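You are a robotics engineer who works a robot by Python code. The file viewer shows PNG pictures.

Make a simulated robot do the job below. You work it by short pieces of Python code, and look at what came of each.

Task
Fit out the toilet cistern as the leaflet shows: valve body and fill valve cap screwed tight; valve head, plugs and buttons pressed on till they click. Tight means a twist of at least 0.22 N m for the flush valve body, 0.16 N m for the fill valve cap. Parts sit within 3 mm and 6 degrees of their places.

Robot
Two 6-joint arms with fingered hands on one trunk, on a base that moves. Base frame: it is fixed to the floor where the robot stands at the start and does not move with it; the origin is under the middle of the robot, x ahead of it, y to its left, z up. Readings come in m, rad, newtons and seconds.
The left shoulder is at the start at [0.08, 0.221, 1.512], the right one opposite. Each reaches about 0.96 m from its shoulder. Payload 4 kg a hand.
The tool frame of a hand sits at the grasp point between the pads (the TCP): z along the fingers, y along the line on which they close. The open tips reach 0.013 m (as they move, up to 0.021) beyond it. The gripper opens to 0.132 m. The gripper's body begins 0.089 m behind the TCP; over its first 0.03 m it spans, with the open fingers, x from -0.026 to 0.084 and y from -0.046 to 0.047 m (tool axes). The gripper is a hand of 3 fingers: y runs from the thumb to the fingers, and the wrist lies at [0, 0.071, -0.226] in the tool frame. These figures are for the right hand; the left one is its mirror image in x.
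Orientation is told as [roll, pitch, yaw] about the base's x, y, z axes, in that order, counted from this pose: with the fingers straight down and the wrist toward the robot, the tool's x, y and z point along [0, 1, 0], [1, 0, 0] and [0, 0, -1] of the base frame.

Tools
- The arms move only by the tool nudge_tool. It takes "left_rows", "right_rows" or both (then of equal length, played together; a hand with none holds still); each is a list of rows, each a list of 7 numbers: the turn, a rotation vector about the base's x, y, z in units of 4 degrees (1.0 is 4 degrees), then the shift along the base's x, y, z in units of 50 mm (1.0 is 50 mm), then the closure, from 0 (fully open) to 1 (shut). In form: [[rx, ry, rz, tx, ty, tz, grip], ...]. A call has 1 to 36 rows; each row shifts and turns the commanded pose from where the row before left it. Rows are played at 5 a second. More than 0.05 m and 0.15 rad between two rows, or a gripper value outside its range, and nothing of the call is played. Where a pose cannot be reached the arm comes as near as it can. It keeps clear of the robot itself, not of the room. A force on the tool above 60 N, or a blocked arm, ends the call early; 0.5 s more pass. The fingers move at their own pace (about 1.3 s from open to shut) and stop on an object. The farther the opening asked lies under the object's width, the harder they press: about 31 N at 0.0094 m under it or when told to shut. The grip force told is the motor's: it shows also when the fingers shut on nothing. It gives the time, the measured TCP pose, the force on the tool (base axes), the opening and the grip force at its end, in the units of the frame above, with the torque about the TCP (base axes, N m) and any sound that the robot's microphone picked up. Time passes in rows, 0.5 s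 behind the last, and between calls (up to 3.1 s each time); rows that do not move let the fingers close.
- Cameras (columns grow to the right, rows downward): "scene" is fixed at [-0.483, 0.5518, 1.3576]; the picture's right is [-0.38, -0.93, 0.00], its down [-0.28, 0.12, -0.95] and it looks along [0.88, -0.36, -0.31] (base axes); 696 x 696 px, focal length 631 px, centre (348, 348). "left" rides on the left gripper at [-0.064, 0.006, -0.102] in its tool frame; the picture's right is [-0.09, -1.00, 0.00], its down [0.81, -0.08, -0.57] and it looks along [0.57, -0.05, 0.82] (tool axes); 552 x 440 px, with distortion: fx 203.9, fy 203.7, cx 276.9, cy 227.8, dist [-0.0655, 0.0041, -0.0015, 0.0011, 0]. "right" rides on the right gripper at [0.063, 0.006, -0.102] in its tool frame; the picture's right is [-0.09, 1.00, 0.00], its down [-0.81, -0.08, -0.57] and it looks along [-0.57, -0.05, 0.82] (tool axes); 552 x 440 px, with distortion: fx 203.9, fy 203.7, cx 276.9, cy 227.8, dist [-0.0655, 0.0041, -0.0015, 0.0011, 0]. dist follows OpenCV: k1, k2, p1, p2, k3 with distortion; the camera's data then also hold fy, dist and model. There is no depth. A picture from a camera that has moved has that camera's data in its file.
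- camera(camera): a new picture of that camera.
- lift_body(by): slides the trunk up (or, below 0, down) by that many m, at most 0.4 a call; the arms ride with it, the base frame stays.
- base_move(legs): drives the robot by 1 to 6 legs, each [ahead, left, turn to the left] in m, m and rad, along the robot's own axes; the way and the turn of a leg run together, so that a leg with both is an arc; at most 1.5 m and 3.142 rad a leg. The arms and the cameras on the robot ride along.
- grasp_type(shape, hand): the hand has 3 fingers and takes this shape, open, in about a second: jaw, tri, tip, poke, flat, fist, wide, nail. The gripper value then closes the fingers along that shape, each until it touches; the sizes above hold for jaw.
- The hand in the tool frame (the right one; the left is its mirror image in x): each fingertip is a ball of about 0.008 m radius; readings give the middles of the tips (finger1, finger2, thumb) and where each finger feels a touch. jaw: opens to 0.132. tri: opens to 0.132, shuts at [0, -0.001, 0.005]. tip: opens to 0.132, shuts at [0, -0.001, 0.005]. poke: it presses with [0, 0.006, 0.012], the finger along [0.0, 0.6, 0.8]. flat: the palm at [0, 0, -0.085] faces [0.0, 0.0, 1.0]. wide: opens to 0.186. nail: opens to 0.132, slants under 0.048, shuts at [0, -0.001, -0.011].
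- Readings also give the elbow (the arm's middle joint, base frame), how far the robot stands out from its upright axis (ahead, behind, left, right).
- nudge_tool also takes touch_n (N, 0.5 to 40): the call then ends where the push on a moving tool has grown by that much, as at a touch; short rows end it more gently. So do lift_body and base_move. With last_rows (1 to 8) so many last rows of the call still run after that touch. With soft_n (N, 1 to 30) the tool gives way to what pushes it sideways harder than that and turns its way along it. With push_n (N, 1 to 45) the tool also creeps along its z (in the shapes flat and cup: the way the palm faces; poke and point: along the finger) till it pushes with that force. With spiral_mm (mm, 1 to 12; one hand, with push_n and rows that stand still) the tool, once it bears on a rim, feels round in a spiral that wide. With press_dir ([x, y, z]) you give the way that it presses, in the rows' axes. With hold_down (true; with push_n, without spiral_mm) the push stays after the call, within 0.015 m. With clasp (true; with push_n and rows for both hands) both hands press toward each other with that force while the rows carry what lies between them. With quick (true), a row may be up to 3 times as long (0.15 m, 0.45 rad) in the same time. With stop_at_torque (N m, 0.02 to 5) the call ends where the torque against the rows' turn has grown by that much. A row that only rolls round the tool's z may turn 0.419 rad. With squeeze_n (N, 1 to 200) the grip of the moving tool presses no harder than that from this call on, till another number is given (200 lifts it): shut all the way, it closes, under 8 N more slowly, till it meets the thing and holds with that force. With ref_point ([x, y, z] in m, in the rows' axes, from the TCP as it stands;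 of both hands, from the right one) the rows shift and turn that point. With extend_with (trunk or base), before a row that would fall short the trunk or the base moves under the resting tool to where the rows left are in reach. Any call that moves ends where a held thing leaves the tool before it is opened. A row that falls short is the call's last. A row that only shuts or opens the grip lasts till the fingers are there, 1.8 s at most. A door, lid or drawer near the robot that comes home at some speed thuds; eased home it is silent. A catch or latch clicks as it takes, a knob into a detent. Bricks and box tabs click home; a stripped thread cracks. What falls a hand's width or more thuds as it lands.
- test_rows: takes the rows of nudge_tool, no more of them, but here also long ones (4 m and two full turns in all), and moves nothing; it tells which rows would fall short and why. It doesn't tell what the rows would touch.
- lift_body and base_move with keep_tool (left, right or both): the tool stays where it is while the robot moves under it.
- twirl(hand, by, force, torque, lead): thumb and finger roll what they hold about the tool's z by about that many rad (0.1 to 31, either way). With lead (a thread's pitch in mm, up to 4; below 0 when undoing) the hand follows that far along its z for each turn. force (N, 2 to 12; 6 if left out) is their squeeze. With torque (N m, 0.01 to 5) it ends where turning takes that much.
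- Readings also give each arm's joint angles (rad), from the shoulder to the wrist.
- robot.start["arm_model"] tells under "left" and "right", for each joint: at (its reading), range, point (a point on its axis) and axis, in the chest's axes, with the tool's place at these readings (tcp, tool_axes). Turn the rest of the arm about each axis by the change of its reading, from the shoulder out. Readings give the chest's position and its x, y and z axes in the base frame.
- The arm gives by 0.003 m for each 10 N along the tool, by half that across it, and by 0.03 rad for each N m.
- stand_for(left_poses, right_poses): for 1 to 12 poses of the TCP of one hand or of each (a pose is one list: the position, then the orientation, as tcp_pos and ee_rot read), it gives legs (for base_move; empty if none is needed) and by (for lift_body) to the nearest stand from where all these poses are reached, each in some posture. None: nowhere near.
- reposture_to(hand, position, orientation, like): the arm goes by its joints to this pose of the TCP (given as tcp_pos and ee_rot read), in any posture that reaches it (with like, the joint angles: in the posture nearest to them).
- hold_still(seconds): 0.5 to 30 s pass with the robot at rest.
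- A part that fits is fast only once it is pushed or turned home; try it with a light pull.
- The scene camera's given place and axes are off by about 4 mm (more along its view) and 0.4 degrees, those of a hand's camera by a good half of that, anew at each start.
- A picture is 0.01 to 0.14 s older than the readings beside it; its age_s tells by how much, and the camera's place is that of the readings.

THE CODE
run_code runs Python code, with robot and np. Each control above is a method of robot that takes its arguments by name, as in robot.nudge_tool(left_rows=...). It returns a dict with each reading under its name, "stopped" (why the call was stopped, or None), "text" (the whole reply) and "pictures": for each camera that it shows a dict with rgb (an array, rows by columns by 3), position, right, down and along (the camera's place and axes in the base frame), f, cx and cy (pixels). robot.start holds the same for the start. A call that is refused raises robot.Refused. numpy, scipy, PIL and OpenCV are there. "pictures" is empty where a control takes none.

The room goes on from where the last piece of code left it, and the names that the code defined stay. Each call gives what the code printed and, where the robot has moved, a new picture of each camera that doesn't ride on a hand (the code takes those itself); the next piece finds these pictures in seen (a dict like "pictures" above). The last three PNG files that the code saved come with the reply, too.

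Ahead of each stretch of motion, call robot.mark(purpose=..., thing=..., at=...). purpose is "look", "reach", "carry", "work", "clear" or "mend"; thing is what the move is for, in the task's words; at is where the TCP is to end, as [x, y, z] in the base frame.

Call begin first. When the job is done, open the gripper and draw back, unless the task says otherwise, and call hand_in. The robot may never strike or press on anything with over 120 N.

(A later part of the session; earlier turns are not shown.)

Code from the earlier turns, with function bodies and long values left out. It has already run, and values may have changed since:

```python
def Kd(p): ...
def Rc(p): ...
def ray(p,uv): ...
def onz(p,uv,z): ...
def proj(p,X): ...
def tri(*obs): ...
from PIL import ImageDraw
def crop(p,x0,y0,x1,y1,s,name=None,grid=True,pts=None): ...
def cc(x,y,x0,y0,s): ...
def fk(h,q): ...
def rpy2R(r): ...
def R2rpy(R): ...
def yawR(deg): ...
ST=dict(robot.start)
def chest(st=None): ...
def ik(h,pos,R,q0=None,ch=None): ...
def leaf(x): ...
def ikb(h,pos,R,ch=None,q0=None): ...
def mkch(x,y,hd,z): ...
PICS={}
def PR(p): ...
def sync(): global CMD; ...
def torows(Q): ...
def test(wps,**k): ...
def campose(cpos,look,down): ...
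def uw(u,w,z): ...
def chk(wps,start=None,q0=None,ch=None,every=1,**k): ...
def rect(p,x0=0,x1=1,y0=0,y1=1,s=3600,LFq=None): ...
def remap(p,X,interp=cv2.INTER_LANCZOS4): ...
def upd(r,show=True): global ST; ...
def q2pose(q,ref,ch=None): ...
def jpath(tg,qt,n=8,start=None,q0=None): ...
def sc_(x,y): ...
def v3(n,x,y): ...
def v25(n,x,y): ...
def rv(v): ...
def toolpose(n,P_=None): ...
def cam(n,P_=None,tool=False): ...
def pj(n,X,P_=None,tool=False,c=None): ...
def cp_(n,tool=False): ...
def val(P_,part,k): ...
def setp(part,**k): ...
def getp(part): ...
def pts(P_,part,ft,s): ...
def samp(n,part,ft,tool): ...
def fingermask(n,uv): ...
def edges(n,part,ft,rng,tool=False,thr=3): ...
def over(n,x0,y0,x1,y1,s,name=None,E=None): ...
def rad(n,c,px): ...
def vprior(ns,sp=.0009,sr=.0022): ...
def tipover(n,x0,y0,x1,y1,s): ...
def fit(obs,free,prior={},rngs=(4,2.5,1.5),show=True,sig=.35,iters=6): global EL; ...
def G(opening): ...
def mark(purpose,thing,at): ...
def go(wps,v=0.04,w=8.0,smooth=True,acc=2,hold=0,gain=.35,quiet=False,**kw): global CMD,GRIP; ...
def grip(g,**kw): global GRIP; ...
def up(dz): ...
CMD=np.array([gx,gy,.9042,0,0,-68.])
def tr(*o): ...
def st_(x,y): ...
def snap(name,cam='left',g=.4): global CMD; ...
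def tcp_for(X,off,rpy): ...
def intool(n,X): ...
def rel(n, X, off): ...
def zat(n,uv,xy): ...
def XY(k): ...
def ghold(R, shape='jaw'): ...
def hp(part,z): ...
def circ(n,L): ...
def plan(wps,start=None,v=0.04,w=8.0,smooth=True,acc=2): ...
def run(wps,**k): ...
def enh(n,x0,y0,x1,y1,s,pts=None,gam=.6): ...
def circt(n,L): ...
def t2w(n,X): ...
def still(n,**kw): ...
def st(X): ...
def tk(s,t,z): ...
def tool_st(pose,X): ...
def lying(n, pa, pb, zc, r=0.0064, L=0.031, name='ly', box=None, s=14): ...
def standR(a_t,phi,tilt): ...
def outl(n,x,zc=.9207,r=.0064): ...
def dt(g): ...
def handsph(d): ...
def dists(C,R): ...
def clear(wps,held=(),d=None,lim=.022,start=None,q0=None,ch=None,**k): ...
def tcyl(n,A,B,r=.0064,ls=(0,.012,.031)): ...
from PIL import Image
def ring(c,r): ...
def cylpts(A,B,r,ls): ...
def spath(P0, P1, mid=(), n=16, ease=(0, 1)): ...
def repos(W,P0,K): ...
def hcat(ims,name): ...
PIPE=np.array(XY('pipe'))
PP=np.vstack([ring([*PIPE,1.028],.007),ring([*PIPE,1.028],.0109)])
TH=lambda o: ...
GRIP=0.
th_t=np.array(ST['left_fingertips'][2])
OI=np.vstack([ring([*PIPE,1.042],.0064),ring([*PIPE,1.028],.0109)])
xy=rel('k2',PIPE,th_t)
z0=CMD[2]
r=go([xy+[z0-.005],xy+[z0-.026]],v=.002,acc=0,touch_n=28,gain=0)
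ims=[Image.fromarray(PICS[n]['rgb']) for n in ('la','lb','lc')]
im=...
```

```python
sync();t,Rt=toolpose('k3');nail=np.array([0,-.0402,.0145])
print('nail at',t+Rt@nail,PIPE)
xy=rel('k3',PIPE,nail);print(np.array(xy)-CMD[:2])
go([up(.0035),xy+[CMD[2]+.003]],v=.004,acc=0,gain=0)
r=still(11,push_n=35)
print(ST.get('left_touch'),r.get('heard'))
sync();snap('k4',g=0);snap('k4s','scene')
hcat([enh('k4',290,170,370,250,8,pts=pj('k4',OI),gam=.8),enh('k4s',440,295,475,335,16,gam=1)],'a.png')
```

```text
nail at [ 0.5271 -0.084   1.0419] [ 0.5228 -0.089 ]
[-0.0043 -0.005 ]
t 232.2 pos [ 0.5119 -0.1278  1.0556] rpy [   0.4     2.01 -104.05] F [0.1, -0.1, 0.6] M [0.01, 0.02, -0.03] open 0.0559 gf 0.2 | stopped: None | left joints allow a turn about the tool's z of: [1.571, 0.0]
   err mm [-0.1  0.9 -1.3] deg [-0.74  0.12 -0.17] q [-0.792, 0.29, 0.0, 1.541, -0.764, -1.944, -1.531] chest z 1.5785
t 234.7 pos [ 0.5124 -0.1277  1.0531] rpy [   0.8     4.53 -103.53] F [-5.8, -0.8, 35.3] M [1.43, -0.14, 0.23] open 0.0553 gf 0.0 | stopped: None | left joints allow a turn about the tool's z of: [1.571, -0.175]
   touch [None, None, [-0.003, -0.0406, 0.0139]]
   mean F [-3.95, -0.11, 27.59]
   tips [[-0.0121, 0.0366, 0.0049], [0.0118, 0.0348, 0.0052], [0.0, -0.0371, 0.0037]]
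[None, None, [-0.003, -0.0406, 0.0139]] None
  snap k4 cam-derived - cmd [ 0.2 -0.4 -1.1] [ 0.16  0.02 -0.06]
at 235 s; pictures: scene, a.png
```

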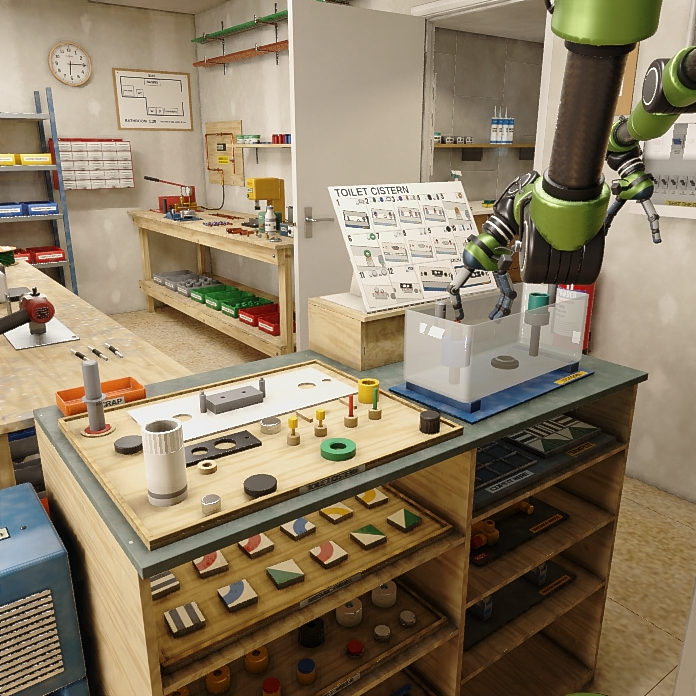

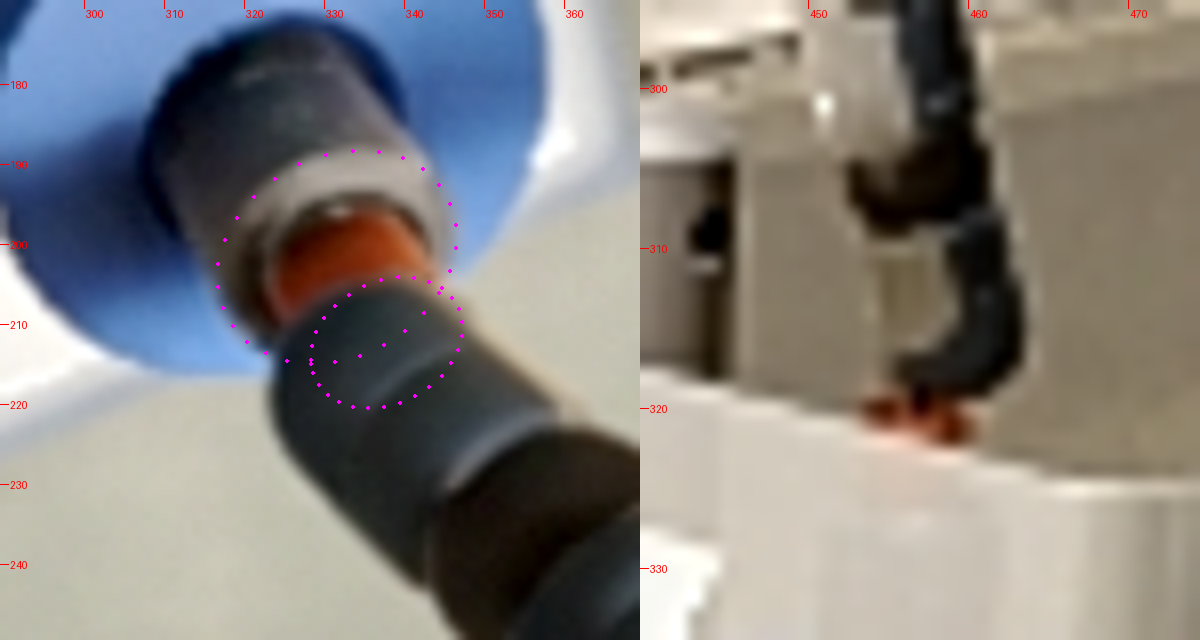

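```python
mark('work','valve head',[*PIPE,1.0435])
# the command lies deeper than the measured pose after the push: rise first
rows=[[0,0,0,0,0,.15,GRIP],[0,0,0,0,0,.15,GRIP]]
upd(robot.nudge_tool(left_rows=rows));sync()
P=tcp_for([*PIPE,1.0445],[0,.003,0],[0,0,-140])
Wp=[[P[0]-.002,P[1]-.008,1.056,0,0,-132,G(.034)],P+[G(.028)]]
clear(Wp,lim=.03)
snap('k5')
hcat([enh('k5',290,170,370,250,8,pts=pj('k5',OI),gam=.8)],'a.png');print(CMD)
```

```text
t 235.8 pos [ 0.5127 -0.1281  1.0567] rpy [   0.34    2.75 -103.82] F [-0.5, -0.6, 5.7] M [0.22, -0.03, 0.03] open 0.0528 gf 0.1 | stopped: None | left joints allow a turn about the tool's z of: [1.571, 0.0]
   touch [None, None, [-0.0023, -0.0403, 0.0154]]
  clear: {'pipe': (8, 1.0), 'wF': (18, 0.0), 'postL': (23, 0.23), 'float': (27, 1.0)} ik err 0.0 q4min 1.51 q6 -1.94 q7 -2.1 -1.53 rows 8
  snap k5 cam-derived - cmd [-0.8  0.4 -2.3] [-0.09 -0.08 -0.09]
[   0.5127   -0.1281    1.0567    0.3438    2.7502 -103.82  ]
at 236 s; pictures: scene, a.png
```

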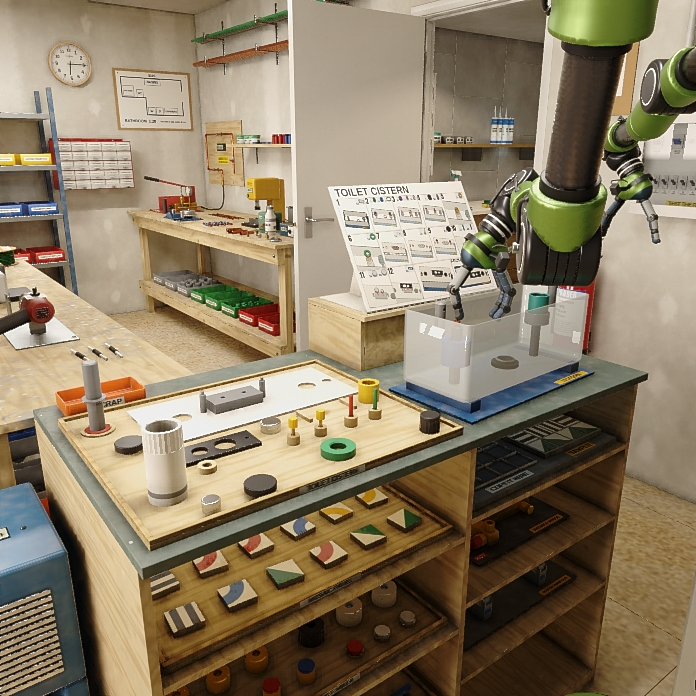

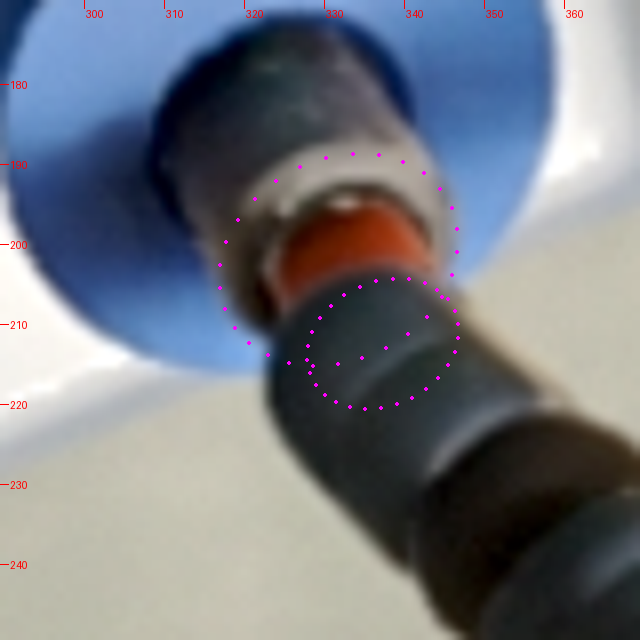

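```python
CMD[2]-=.0035
go([up(.009),[P[0]-.001,P[1]-.004,1.062,0,0,-134,G(.034)],[P[0],P[1],1.056,0,0,-140,G(.028)]],v=.015,w=8)
snap('k6')
enh('k6',230,160,330,250,10,pts=pj('k6',OI),gam=.8).save('a.png');print(CMD,toolpose('k6')[0])
```

```text
t 238.4 pos [ 0.525  -0.0857  1.0556] rpy [  -0.06   -0.74 -140.37] F [0.2, -0.6, -0.1] M [-0.02, 0.01, -0.01] open 0.0285 gf 0.1 | stopped: None | left joints allow a turn about the tool's z of: [0.698, -0.698]
   err mm [-0.1  1.4 -0.4] deg [-0.43  0.61 -0.38] q [-0.665, 0.159, 0.0, 1.726, -0.597, -1.532, -2.131] chest z 1.5778
  snap k6 cam-derived - cmd [-1.5  0.6 -0.8] [-0.51  0.66 -0.34]
[   0.5245   -0.0868    1.0557    0.        0.     -140.    ] [ 0.5242 -0.0867  1.0555]
at 238 s; pictures: scene, a.png
```

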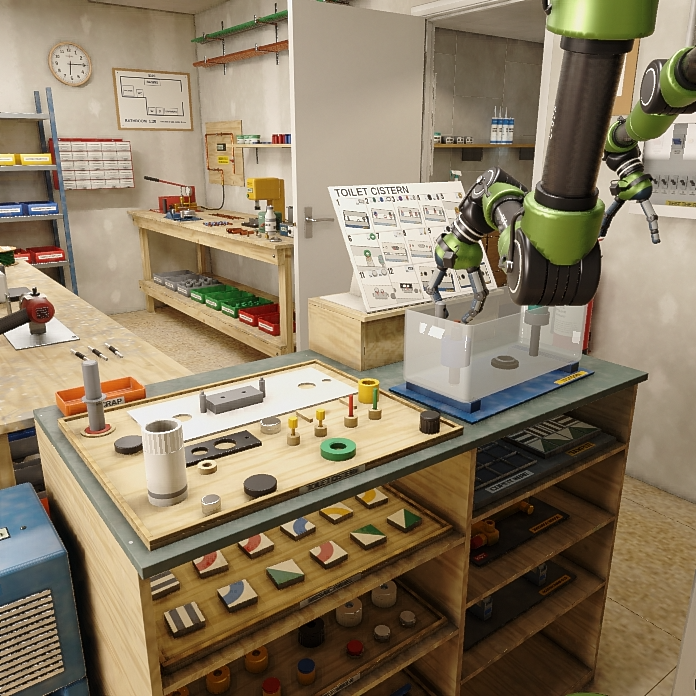

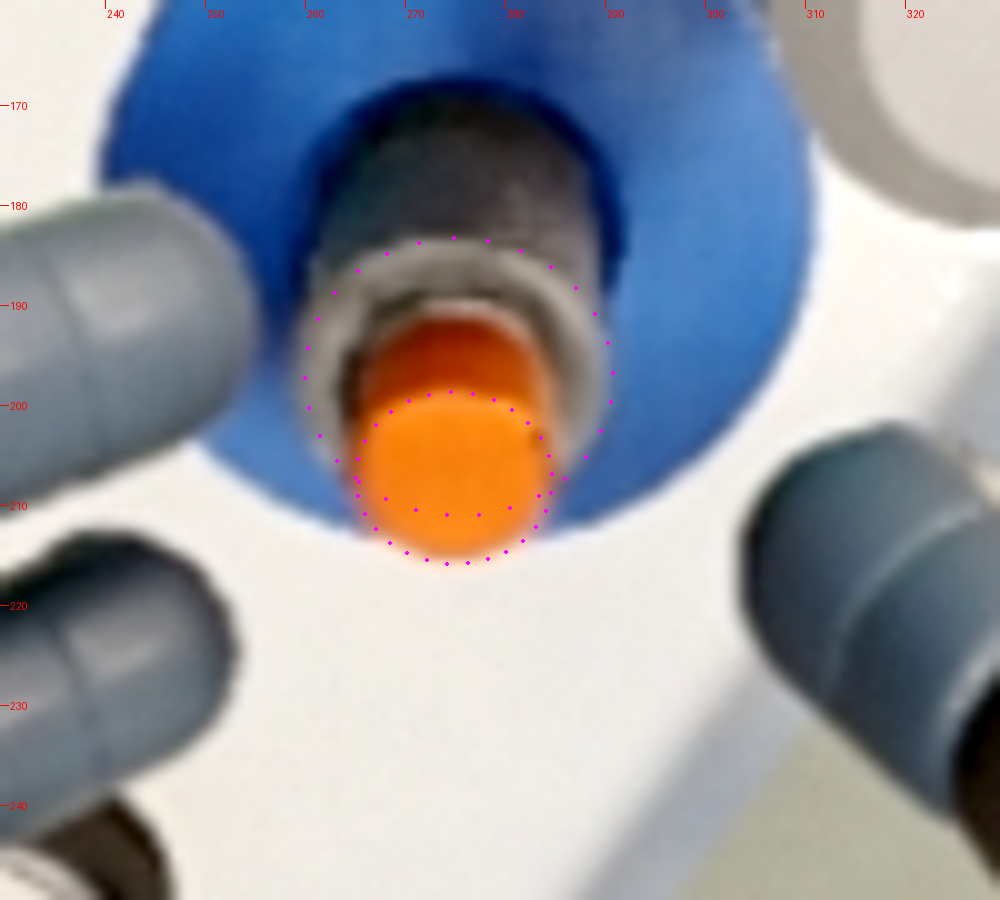

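```python
xy=rel('k6',PIPE,[0,.003,.013]);xy[1]-=.0003
go([xy+[1.0445]],v=.006,gain=0)
grip(1,squeeze_n=7)
r=still(3);snap('k7',g=0)
z0=CMD[2]
r=go([up(.006)],v=.001,acc=0,touch_n=2,gain=0)
print(r.get('heard'));snap('k8',g=0)
hcat([enh(n,240,170,310,240,8,pts=pj(n,OI),gam=.8) for n in ('k7','k8')],'a.png')
```

```text
t 239.8 pos [ 0.526  -0.0873  1.0441] rpy [  -0.06   -0.74 -140.37] F [-0.5, 0.4, 0.3] M [-0.01, 0.02, 0.01] open 0.0292 gf 0.1 | stopped: None | left joints allow a turn about the tool's z of: [0.698, -0.873]
   err mm [ 0.5  0.1 -0.4] deg [-0.43  0.61 -0.38] q [-0.665, 0.155, 0.0, 1.696, -0.599, -1.504, -2.112] chest z 1.5778
t 241.5 pos [ 0.525  -0.087   1.0454] rpy [   0.06   -0.86 -140.37] F [0.6, -1.7, 1.4] M [-0.04, 0.03, -0.02] open 0.0028 gf 4.7 | stopped: None | left joints allow a turn about the tool's z of: [0.698, -0.873]
   touch [[-0.0058, 0.0066, 0.0046], [0.0069, 0.0071, 0.011], [0.0007, -0.0028, 0.0042]]
   tips [[-0.0128, 0.0108, 0.0053], [0.0119, 0.0091, 0.0064], [0.0005, -0.0089, 0.0045]]
t 242.2 pos [ 0.5258 -0.0869  1.0451] rpy [   0.06   -0.8  -140.15] F [0.6, 0.3, 1.2] M [-0.03, -0.01, 0.01] open 0.0022 gf 5.2 | stopped: None | left joints allow a turn about the tool's z of: [0.698, -0.873]
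   touch [[-0.0066, 0.0068, 0.0055], [0.0062, 0.0052, 0.0067], [-0.0001, -0.0021, 0.0042]]
   mean F [-0.44, -1.23, 1.27]
   tips [[-0.0128, 0.0108, 0.0053], [0.0119, 0.009, 0.0048], [0.0005, -0.0089, 0.0045]]
  snap k7 cam-derived - cmd [ 0.2  0.5 -0.4] [-0.56  0.66 -0.29]
t 243.8 pos [ 0.5266 -0.0865  1.0502] rpy [   0.06   -0.74 -140.37] F [0.2, -0.2, 0.1] M [-0.02, 0.04, 0.0] open 0.0024 gf 4.7 | stopped: None | left joints allow a turn about the tool's z of: [0.698, -0.873]
   touch [[-0.0063, 0.0072, 0.005], [0.006, 0.0066, 0.0046], [0.0001, -0.0023, 0.0045]]
   err mm [ 1.1  0.9 -0.3] deg [-0.52  0.54 -0.37] q [-0.665, 0.161, 0.0, 1.707, -0.597, -1.518, -2.121] chest z 1.5778
None
  snap k8 cam-derived - cmd [ 0.3 -0.1 -1.2] [-0.55  0.62 -0.27]
at 244 s; pictures: scene, a.png
```

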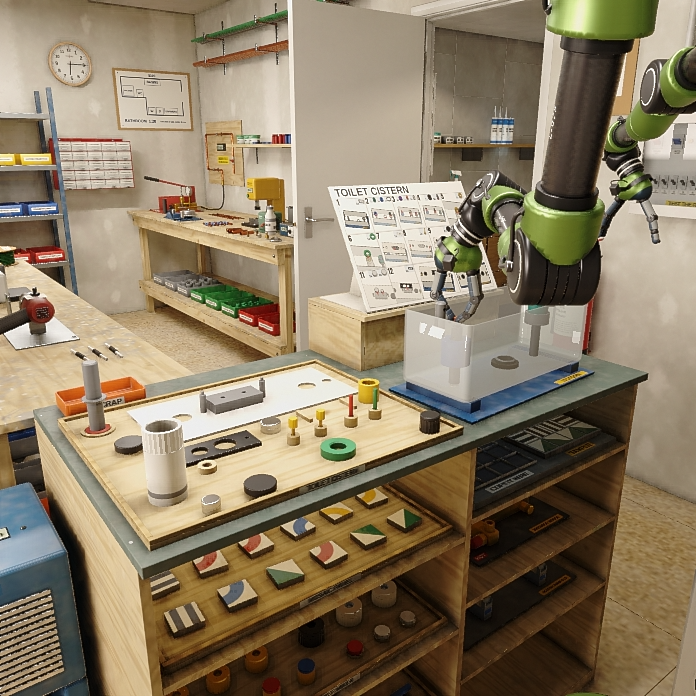

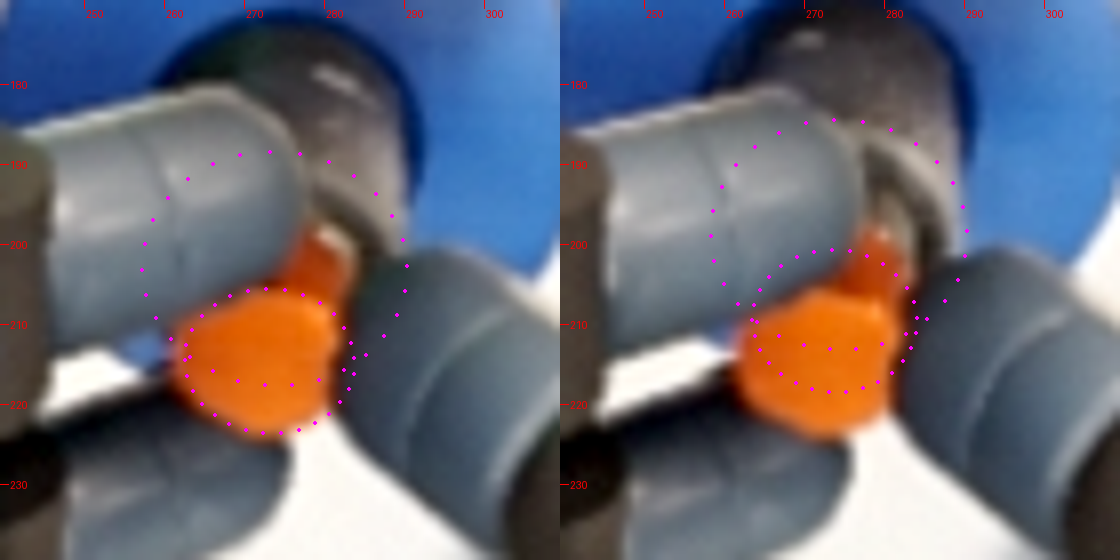

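```python
c=[]
for n,p in PICS.items():
    if 'dist' not in p or '_t' not in p: continue
    o_,R_=cam(n);d=np.array([*PIPE,1.028])-o_;u,v=pj(n,[*PIPE,1.028]);ang=np.degrees(np.arccos(-d[2]/np.linalg.norm(d)))
    if 10<u<540 and 10<v<430 and ang<32 and (d@R_)[2]>0: c.append((n,round(ang,1),round(np.linalg.norm(d),3),int(u),int(v)))
print(c)
ims=[]
for n,a,D,u,v in c:
    if n[0] in 'hk': continue
    im=enh(n,max(u-20,0),max(v-20,0),max(u-20,0)+40,max(v-20,0)+40,8,gam=.6);ImageDraw.Draw(im).text((30,300),n,fill=(255,255,0));ims.append(im)
def grid(ims,name,nc=4):
    w=max(i.width for i in ims);h=max(i.height for i in ims);o=Image.new('RGB',(w*min(nc,len(ims)),h*((len(ims)-1)//nc+1)))
    for k,i in enumerate(ims): o.paste(i,(k%nc*w,k//nc*h))
    o.save(name)
grid(ims,'a.png')
```

```text
[('t0', np.float64(24.6), np.float64(0.219), 276, 189), ('t0b', np.float64(24.6), np.float64(0.219), 276, 189), ('f0', np.float64(7.9), np.float64(0.186), 284, 123), ('f3', np.float64(20.6), np.float64(0.172), 277, 175), ('f8', np.float64(22.0), np.float64(0.17), 278, 180), ('f9', np.float64(23.9), np.float64(0.156), 276, 188), ('f11', np.float64(23.8), np.float64(0.161), 278, 187), ('o5', np.float64(24.3), np.float64(0.157), 276, 189), ('o6', np.float64(28.1), np.float64(0.136), 271, 203), ('o7', np.float64(25.0), np.float64(0.153), 274, 192), ('o8', np.float64(28.2), np.float64(0.136), 296, 204), ('o9', np.float64(26.7), np.float64(0.14), 277, 197), ('o10', np.float64(29.4), np.float64(0.131), 284, 208), ('o11', np.float64(21.2), np.float64(0.177), 273, 177), ('m0', np.float64(22.5), np.float64(0.155), 340, 73), ('m6', np.float64(20.4), np.float64(0.191), 368, 67), ('m7', np.float64(20.5), np.float64(0.191), 369, 68), ('h8', np.float64(23.7), np.float64(0.162), 273, 185), ('h9', np.float64(28.9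), np.float64(0.135), 274, 205), ('k0', np.float64(24.6), np.float64(0.204), 229, 164), ('k1', np.float64(24.6), np.float64(0.205), 230, 164), ('k2', np.float64(29.7), np.float64(0.156), 327, 196), ('k3', np.float64(31.5), np.float64(0.15), 326, 196), ('k6', np.float64(26.8), np.float64(0.146), 275, 197), ('k7', np.float64(28.6), np.float64(0.135), 273, 203), ('k8', np.float64(27.4), np.float64(0.14), 274, 199)]
at 244 s; pictures: a.png
```

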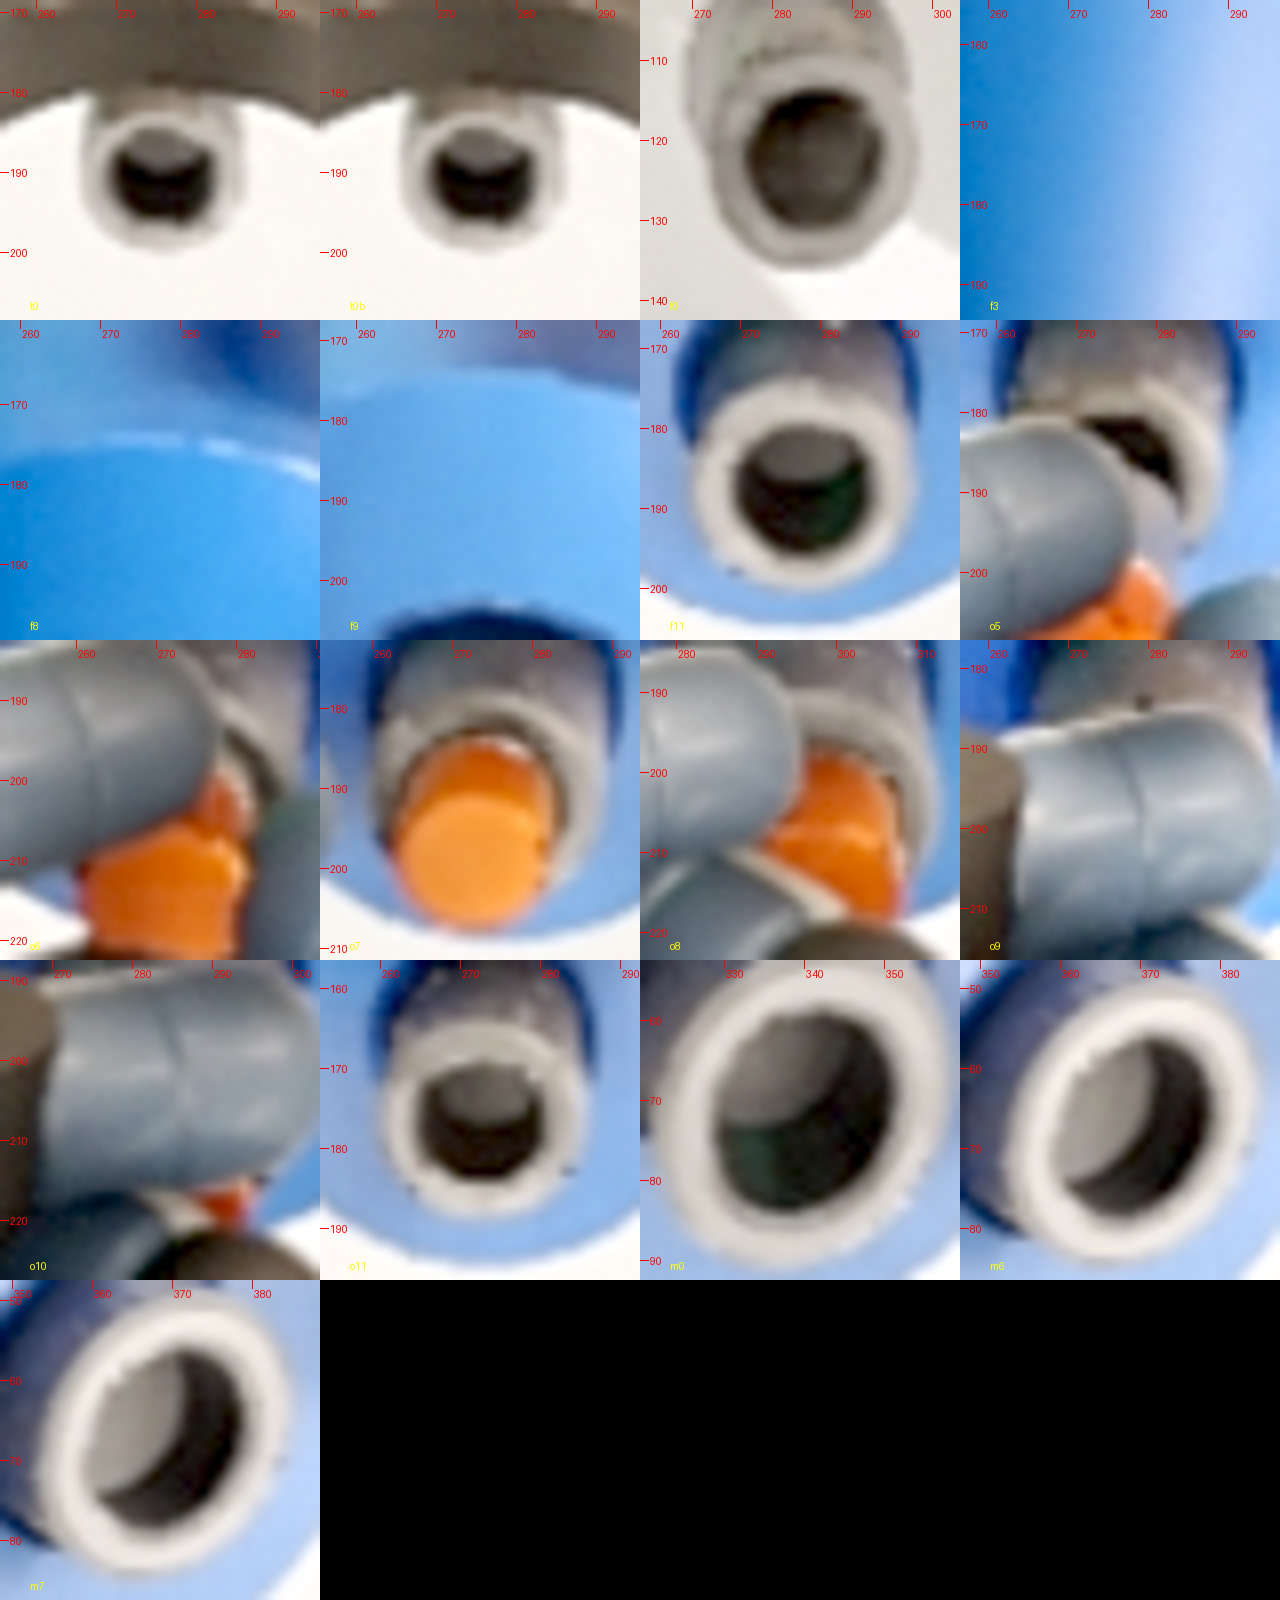

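```python
setp('pb',x=PIPE[0],y=PIPE[1],z=1.0281,r=.0109,ri=.0072,zb=1.009)
ns=['t0','f11','o11','m0','m6','m7']
obs=[(n,'pb',[('c','ri','z','far',85),('c','ri','z','near',50),('c','ri','zb','far',40),('c','r','z','far',85)]) for n in ns]
pr=vprior(ns);pr.update({'pb.z':(1.0281,.0001),'pb.x':(PIPE[0],.0002),'pb.y':(PIPE[1],.0002)})
fit(obs,['pb.r','pb.ri','pb.zb'],pr,rngs=(2,1.5,1.2))
ims=[]
for n in ns:
    u,v=pj(n,[*PIPE,1.028]).astype(int);ims.append(over(n,u-20,v-20,u+20,v+20,9))
for n in ('o7','k0','k6'):
    setp('oi',x=PIPE[0],y=PIPE[1],z=1.0415,z1=1.029,r=.0064)
    obs=[(n,'oi',[('c','r','z','all'),('c','r','z1','near',60)]),(n,'pb',[('c','r','z','near',100)])]
    pr=vprior([n]);pr.update({'oi.r':(.0064,.0002),'oi.x':(PIPE[0],.0002),'oi.y':(PIPE[1],.0002)})
    print(n);fit(obs,['oi.z','oi.z1'],pr,rngs=(2,1.5,1.2))
    u,v=pj(n,[*PIPE,1.035]).astype(int);ims.append(over(n,u-20,v-20,u+20,v+20,9))
grid(ims,'a.png',3)
```

```text
rms 0.33 n 250
  pb r=0.0107(0.1) ri=0.0070(0.1) zb=1.0094(0.4) z=1.0281(0.1) x=0.5228(0.2) y=-0.0890(0.2)
o7
rms 0.39 n 50
  oi z=1.0411(0.7) z1=1.0287(1.0) r=0.0064(0.1) x=0.5228(0.2) y=-0.0890(0.2)
  v.o7 0=-0.0003(0.2) 1=-0.0003(0.3) 2=-0.0001(0.8) 3=-0.0001(2.2) 4=0.0001(2.2) 5=0.0000(2.2)
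k0
rms 0.33 n 47
  oi z=1.0414(0.8) z1=1.0269(1.2) r=0.0064(0.1) x=0.5228(0.2) y=-0.0890(0.2)
  v.k0 0=0.0013(0.4) 1=0.0007(0.3) 2=0.0005(0.8) 3=0.0005(2.1) 4=-0.0007(2.2) 5=-0.0000(2.2)
k6
rms 0.32 n 58
  oi z=1.0420(0.6) z1=1.0318(0.8) r=0.0064(0.1) x=0.5228(0.2) y=-0.0890(0.2)
  v.k6 0=0.0003(0.3) 1=-0.0002(0.3) 2=-0.0001(0.8) 3=-0.0000(2.2) 4=-0.0000(2.2) 5=0.0000(2.2)
at 244 s; pictures: a.png
```

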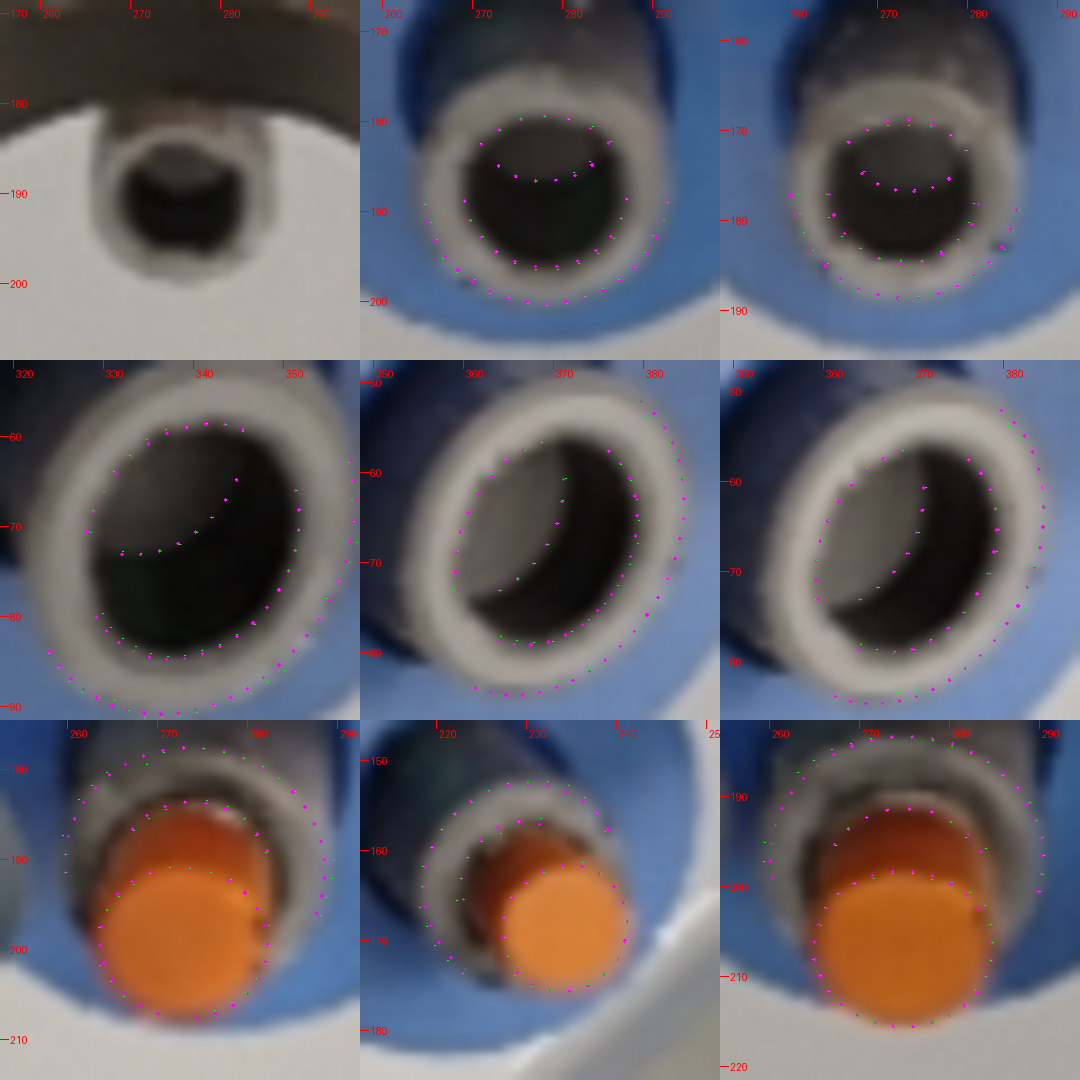

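```python
mark('work','valve head',list(up(.021)))
go([up(.021)],v=.008,gain=0)
snap('k9',g=0);snap('k9s','scene')
A_t=np.array([0,.004,.002]);B_t=np.array([0,.003,.033]);t,Rt=toolpose('k9')
Ht=cylpts(A_t,B_t,.0064,(0,.0125,.031))
i1=enh('k9',255,170,295,235,14,pts=np.vstack([pj('k9',Ht,tool=True),pj('k9',PP)]),gam=.7)
i2=enh('k9s',440,295,470,340,18,pts=pj('k9s',np.vstack([t+Ht@Rt.T,PP])),gam=1)
hcat([i1,i2],'a.png');print(t+Rt@B_t,PIPE)
```

```text
t 245.2 pos [ 0.5257 -0.087   1.0708] rpy [   0.     -0.97 -140.2 ] F [-1.0, 0.2, -0.9] M [0.03, 0.01, 0.01] open 0.0024 gf 5.1 | stopped: None | left joints allow a turn about the tool's z of: [0.698, -0.698]
   touch [[-0.0055, 0.0067, 0.0045], [0.0069, 0.0059, 0.0054], [0.0002, -0.0024, 0.0042]]
   err mm [ 0.2  0.4 -0.7] deg [-0.62  0.75 -0.2 ] q [-0.667, 0.171, 0.0, 1.756, -0.597, -1.567, -2.152] chest z 1.5778
  snap k9 cam-derived - cmd [-0.8 -0.7 -1.2] [-0.52  0.67 -0.35]
[ 0.5223 -0.0901  1.0378] [ 0.5228 -0.089 ]
at 245 s; pictures: scene, a.png
```

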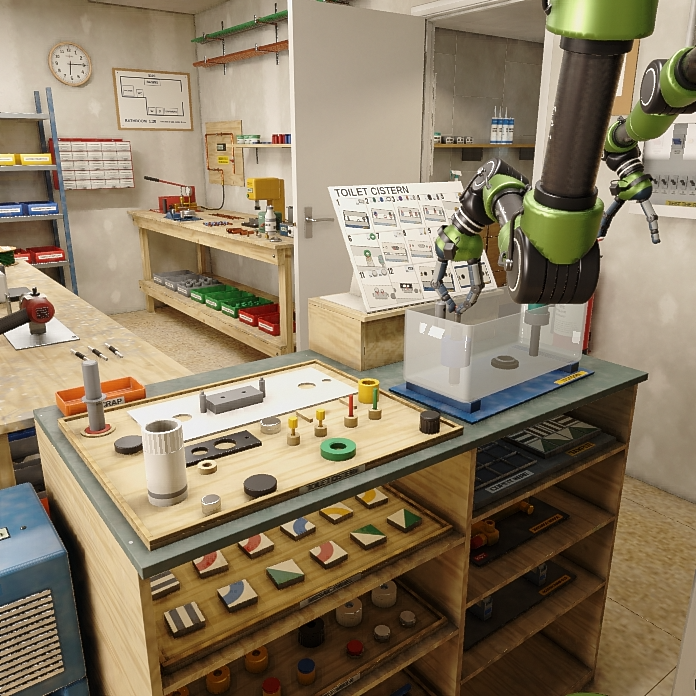

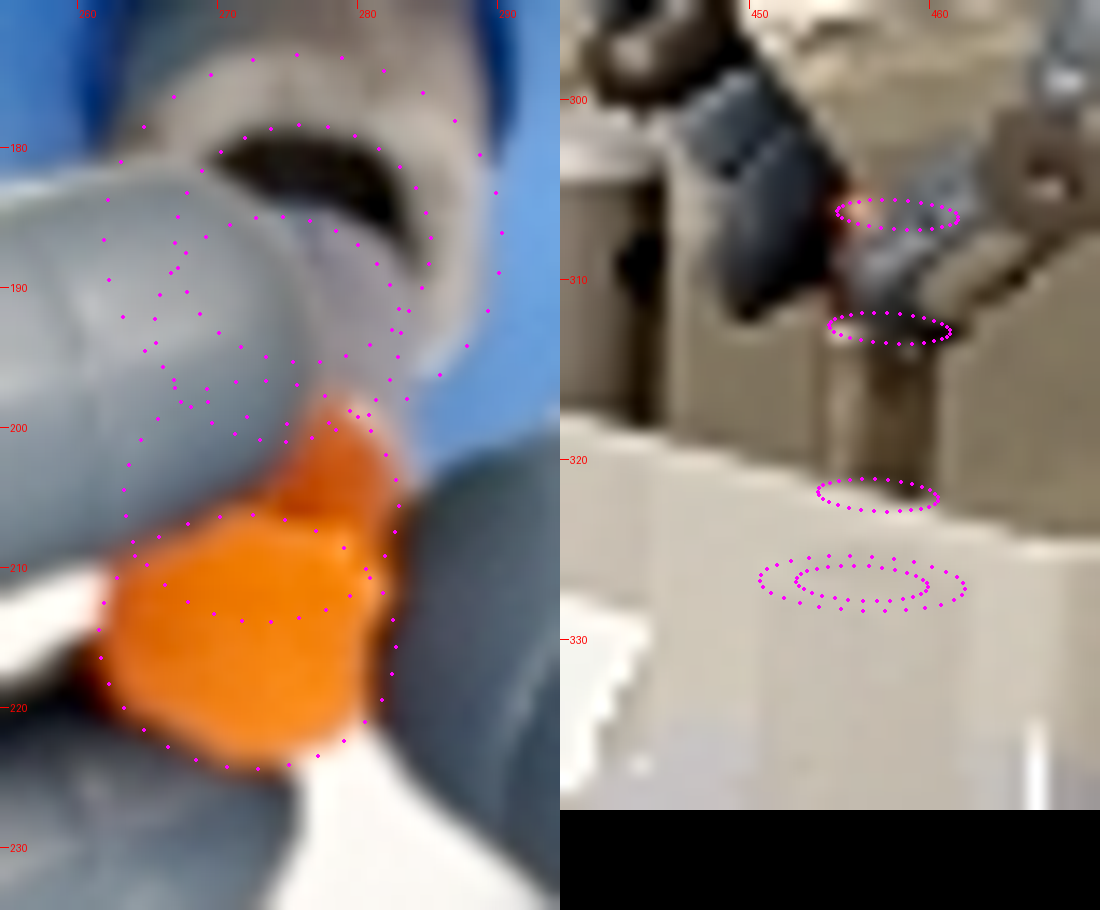

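```python
mark('work','valve head',list(up(-.028)))
go([up(-.006)],v=.006,gain=0,acc=0)
r=go([up(-.028)],v=.003,acc=0,touch_n=5,gain=0);print(r.get('heard'),ST['left_fingertips'])
snap('k10',g=0)
enh('k10',240,170,310,240,10,pts=pj('k10',OI),gam=.8).save('a.png')
```

```text
t 246.0 pos [ 0.5262 -0.0893  1.0655] rpy [  -0.06   -0.86 -140.26] F [0.8, 0.4, -0.4] M [0.03, 0.0, 0.01] open 0.0024 gf 5.3 | stopped: None | left joints allow a turn about the tool's z of: [0.698, -0.698]
   touch [[-0.0061, 0.0072, 0.0047], [0.0059, 0.0058, 0.0053], [0.0007, -0.0019, 0.0035]]
   err mm [ 0.7 -1.9  0. ] deg [-0.51  0.7  -0.26] q [-0.667, 0.168, 0.0, 1.742, -0.597, -1.555, -2.143] chest z 1.5778
t 248.5 pos [ 0.5249 -0.0864  1.0443] rpy [  -0.06   -0.97 -140.26] F [0.2, -0.5, 1.4] M [-0.02, 0.02, -0.01] open 0.0024 gf 6.8 | stopped: stopped in row 10 (left hand): the force on the tool changed by as much as was asked; the commanded pose now lies on the row's line, as far along as the tool got | left joints allow a turn about the tool's z of: [0.698, -0.873] stopped in row 10 (left hand): the force on the tool changed by as much as was asked; the commanded pose now lies on the row's line, as far along as the tool got
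   touch [[-0.007, 0.0068, 0.0071], [0.0057, 0.0061, 0.0068], [0.0002, -0.002, 0.0045]]
None [[-0.0125, 0.0085, 0.0042], [0.0119, 0.009, 0.0048], [0.0005, -0.0089, 0.0045]]
  snap k10 cam-derived - cmd [-0.4 -0.5  0.1] [-0.57  0.65 -0.31]
at 249 s; pictures: scene, a.png
```

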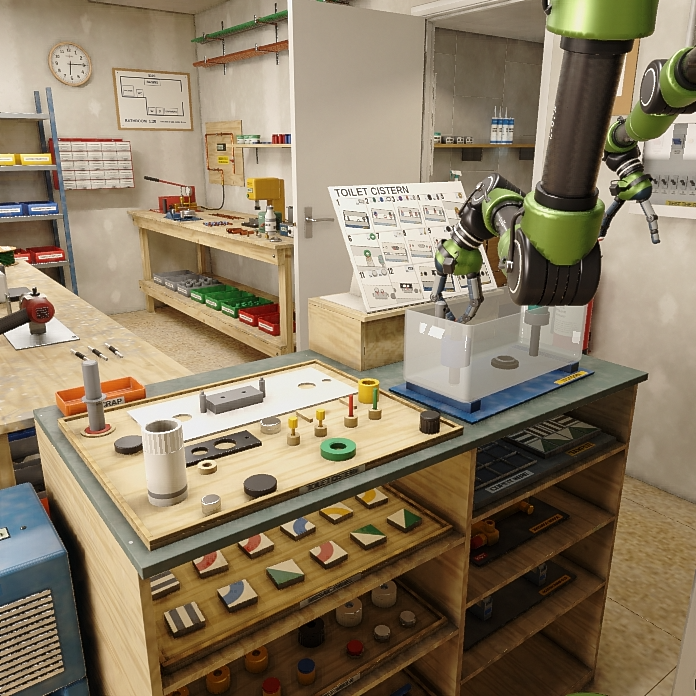

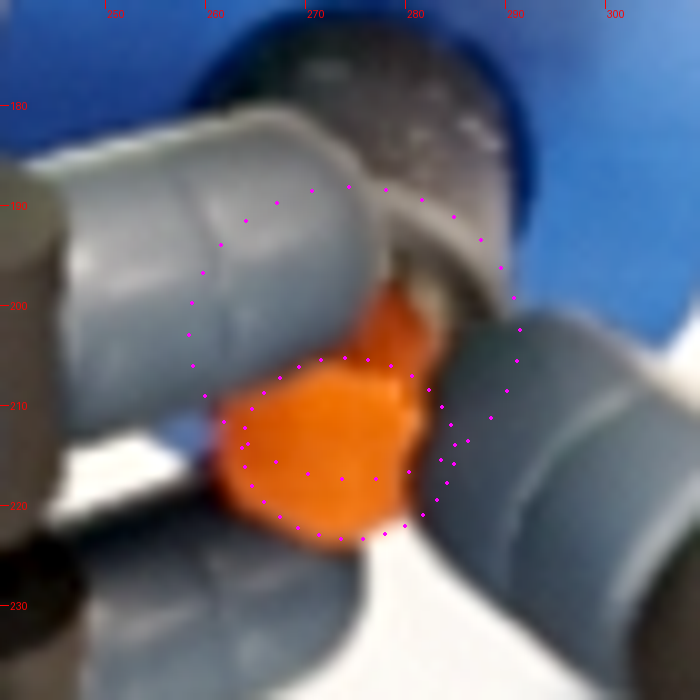

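```python
d=-PR(CMD)[:,1]*.0012
go([list(CMD[:3]+d)],v=.002,acc=0,gain=0,hold=1)
snap('k11',g=0)
c0=CMD.copy()
r=still(7,push_n=14);print(r.get('heard'))
snap('k12',g=0)
hcat([enh(n,240,170,310,240,8,pts=pj(n,OI),gam=.8) for n in ('k11','k12')],'a.png')
```

```text
t 249.6 pos [ 0.5268 -0.0866  1.0445] rpy [  -0.06   -0.97 -140.26] F [-1.7, -0.4, 2.9] M [0.0, 0.05, 0.01] open 0.0024 gf 6.7 | stopped: None | left joints allow a turn about the tool's z of: [0.698, -0.873]
   touch [[-0.0074, 0.0068, 0.0079], [0.0052, 0.0059, 0.0056], [-0.0005, -0.0017, 0.0042]]
   err mm [0.3 0.  0.2] deg [-0.58  0.78 -0.26] q [-0.661, 0.159, 0.0, 1.691, -0.595, -1.503, -2.114] chest z 1.5778
  snap k11 cam-derived - cmd [ 0.1  0.6 -0.2] [-0.59  0.61 -0.41]
t 251.2 pos [ 0.5257 -0.0871  1.0438] rpy [   0.06   -0.97 -140.26] F [-4.7, -0.4, 13.9] M [-0.07, 0.16, -0.02] open 0.0027 gf 6.7 | stopped: None | left joints allow a turn about the tool's z of: [0.698, -0.873]
   touch [[-0.0071, 0.0066, 0.0108], [0.0073, 0.0063, 0.01], [0.0001, -0.0025, 0.0038]]
   mean F [-3.07, -0.3, 11.43]
   tips [[-0.0125, 0.0085, 0.0042], [0.0119, 0.009, 0.0048], [0.0005, -0.0089, 0.0045]]
None
  snap k12 cam-derived - cmd [-0.4 -1.1 -1.3] [-0.62  0.69 -0.33]
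at 251 s; pictures: scene, a.png
```

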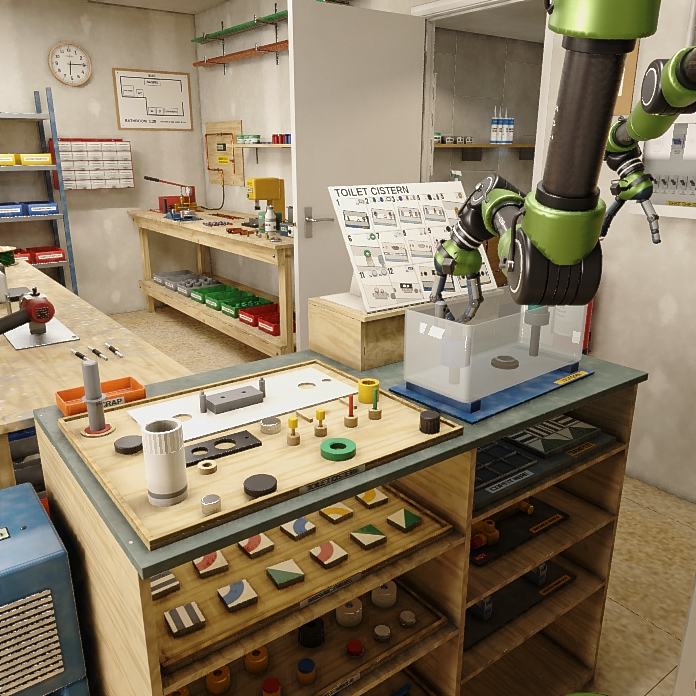

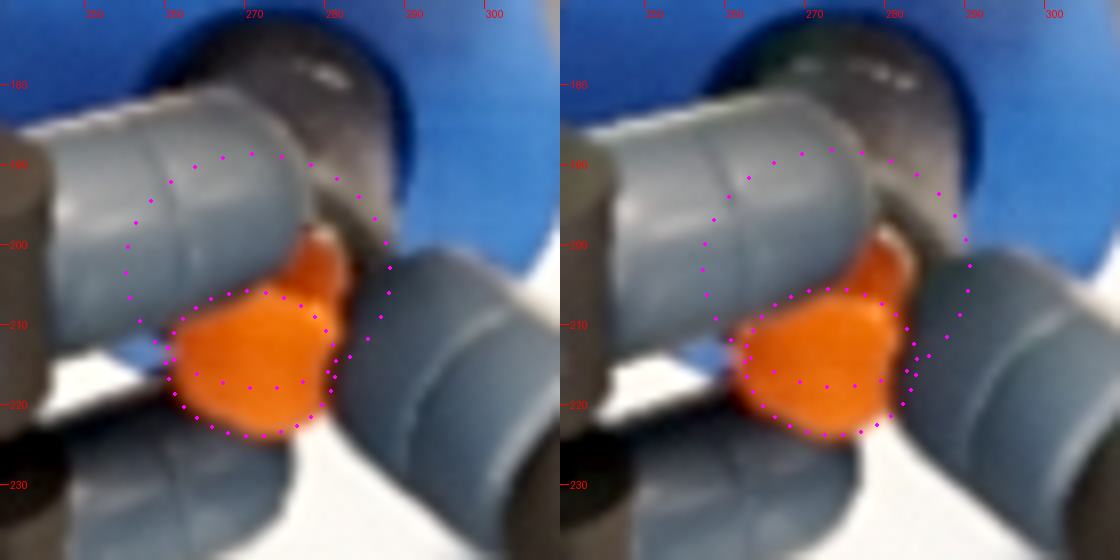

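```python
def dz(mm,n=3,**kw):
    r=robot.nudge_tool(left_rows=[[0,0,0,0,0,mm/50,GRIP]]+[[0,0,0,0,0,0,GRIP]]*n,**kw);upd(r,show=False)
    print('dz',mm,'z',ST['left_tcp_pos'],'meanF',r.get('left_mean force'),'M',ST['left_moment'],r.get('heard'),r['stopped']);return r
dz(4.5);r=dz(1.2)
snap('k13',g=0)
hcat([enh(n,240,170,310,240,8,pts=pj(n,OI),gam=.8) for n in ('k12','k13')],'a.png')
```

```text
dz 4.5 z [0.5266, -0.0871, 1.0439] meanF [-2.09, -0.6, 5.03] M [-0.03, 0.02, 0.01] None None
dz 1.2 z [0.5262, -0.0872, 1.044] meanF [0.06, 0.19, 2.39] M [-0.04, -0.01, -0.01] None None
  snap k13 cam-derived - cmd [ 0.5 -1.  -0.3] [-0.6   0.54 -0.27]
at 253 s; pictures: scene, a.png
```

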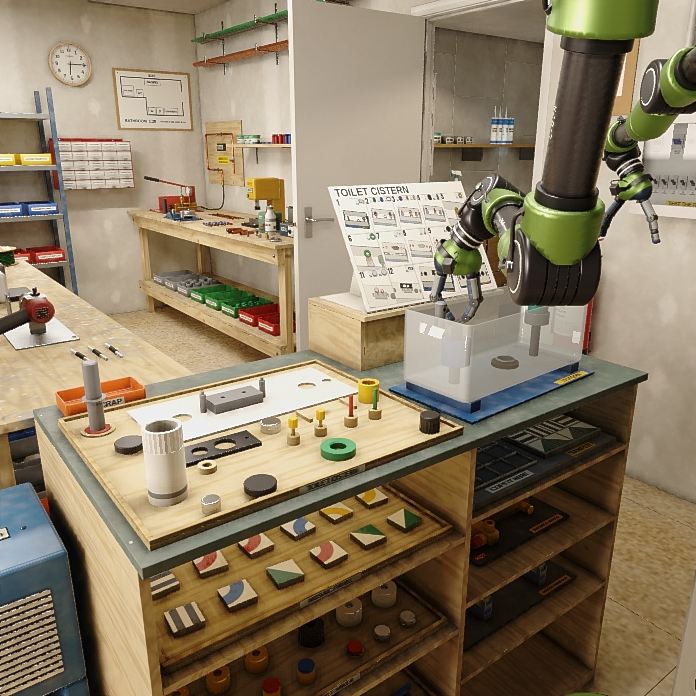

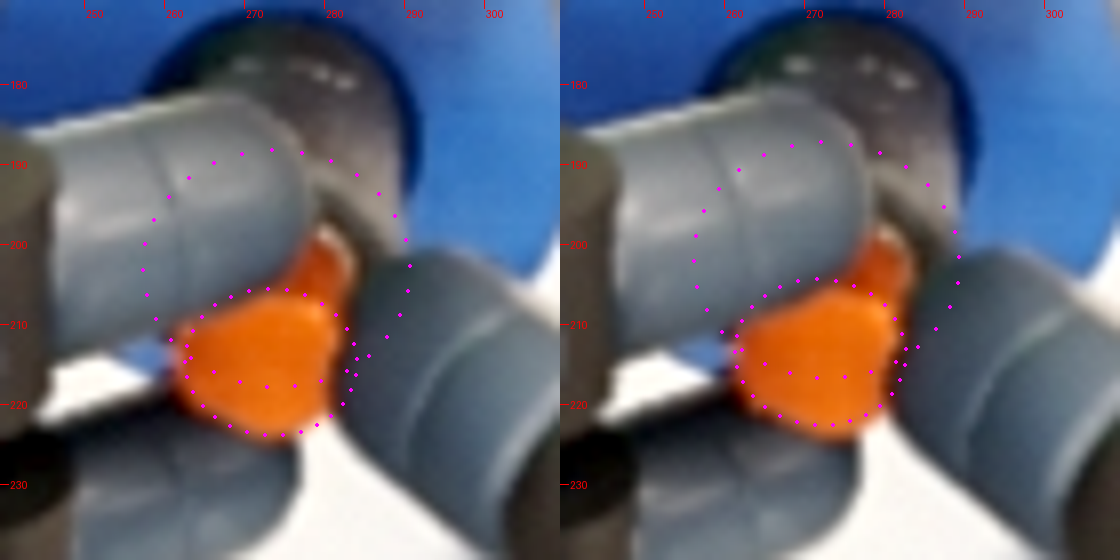

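```python
ns=['f1','f2','f3','f4','f5','f6','f7','f8','f9','f10','f11','m2']
ims=[]
for n in ns:
    im=Image.fromarray(PICS[n]['rgb']).resize((414,330),Image.LANCZOS);ImageDraw.Draw(im).text((5,5),n,fill=(255,0,0));ims.append(im)
grid(ims,'a.png',4)
im=Image.fromarray(PICS['lc']['rgb']).crop((170,0,300,100)).resize((1170,900),Image.LANCZOS).rotate(-72,Image.BICUBIC,expand=True);im.save('b.png')
ims=[]
for n in ('m0','m1','m2','m3','m5','o0','o1','o2'):
    a=PICS[n]['rgb'].astype(float);m=(a[...,0]>1.6*a[...,1])&(a[...,1]>1.5*a[...,2])&(a[...,0]>120)
    from scipy.ndimage import label,center_of_mass
    L,k=label(m)
    if k==0: continue
    sz=np.bincount(L.ravel())[1:];cs=np.array(center_of_mass(m,L,range(1,k+1)));ok=(sz>15)&(sz<600)
    if not ok.any(): continue
    j=np.argmin(np.where(ok,np.hypot(cs[:,0]-200,cs[:,1]-276),1e9));v,u=cs[j].astype(int)
    im=enh(n,max(u-30,0),max(v-30,0),max(u-30,0)+60,max(v-30,0)+60,6,gam=.8);ImageDraw.Draw(im).text((30,340),n,fill=(255,0,0));ims.append(im)
grid(ims,'c.png',4)
```

```text
at 253 s; pictures: a.png, b.png, c.png
```

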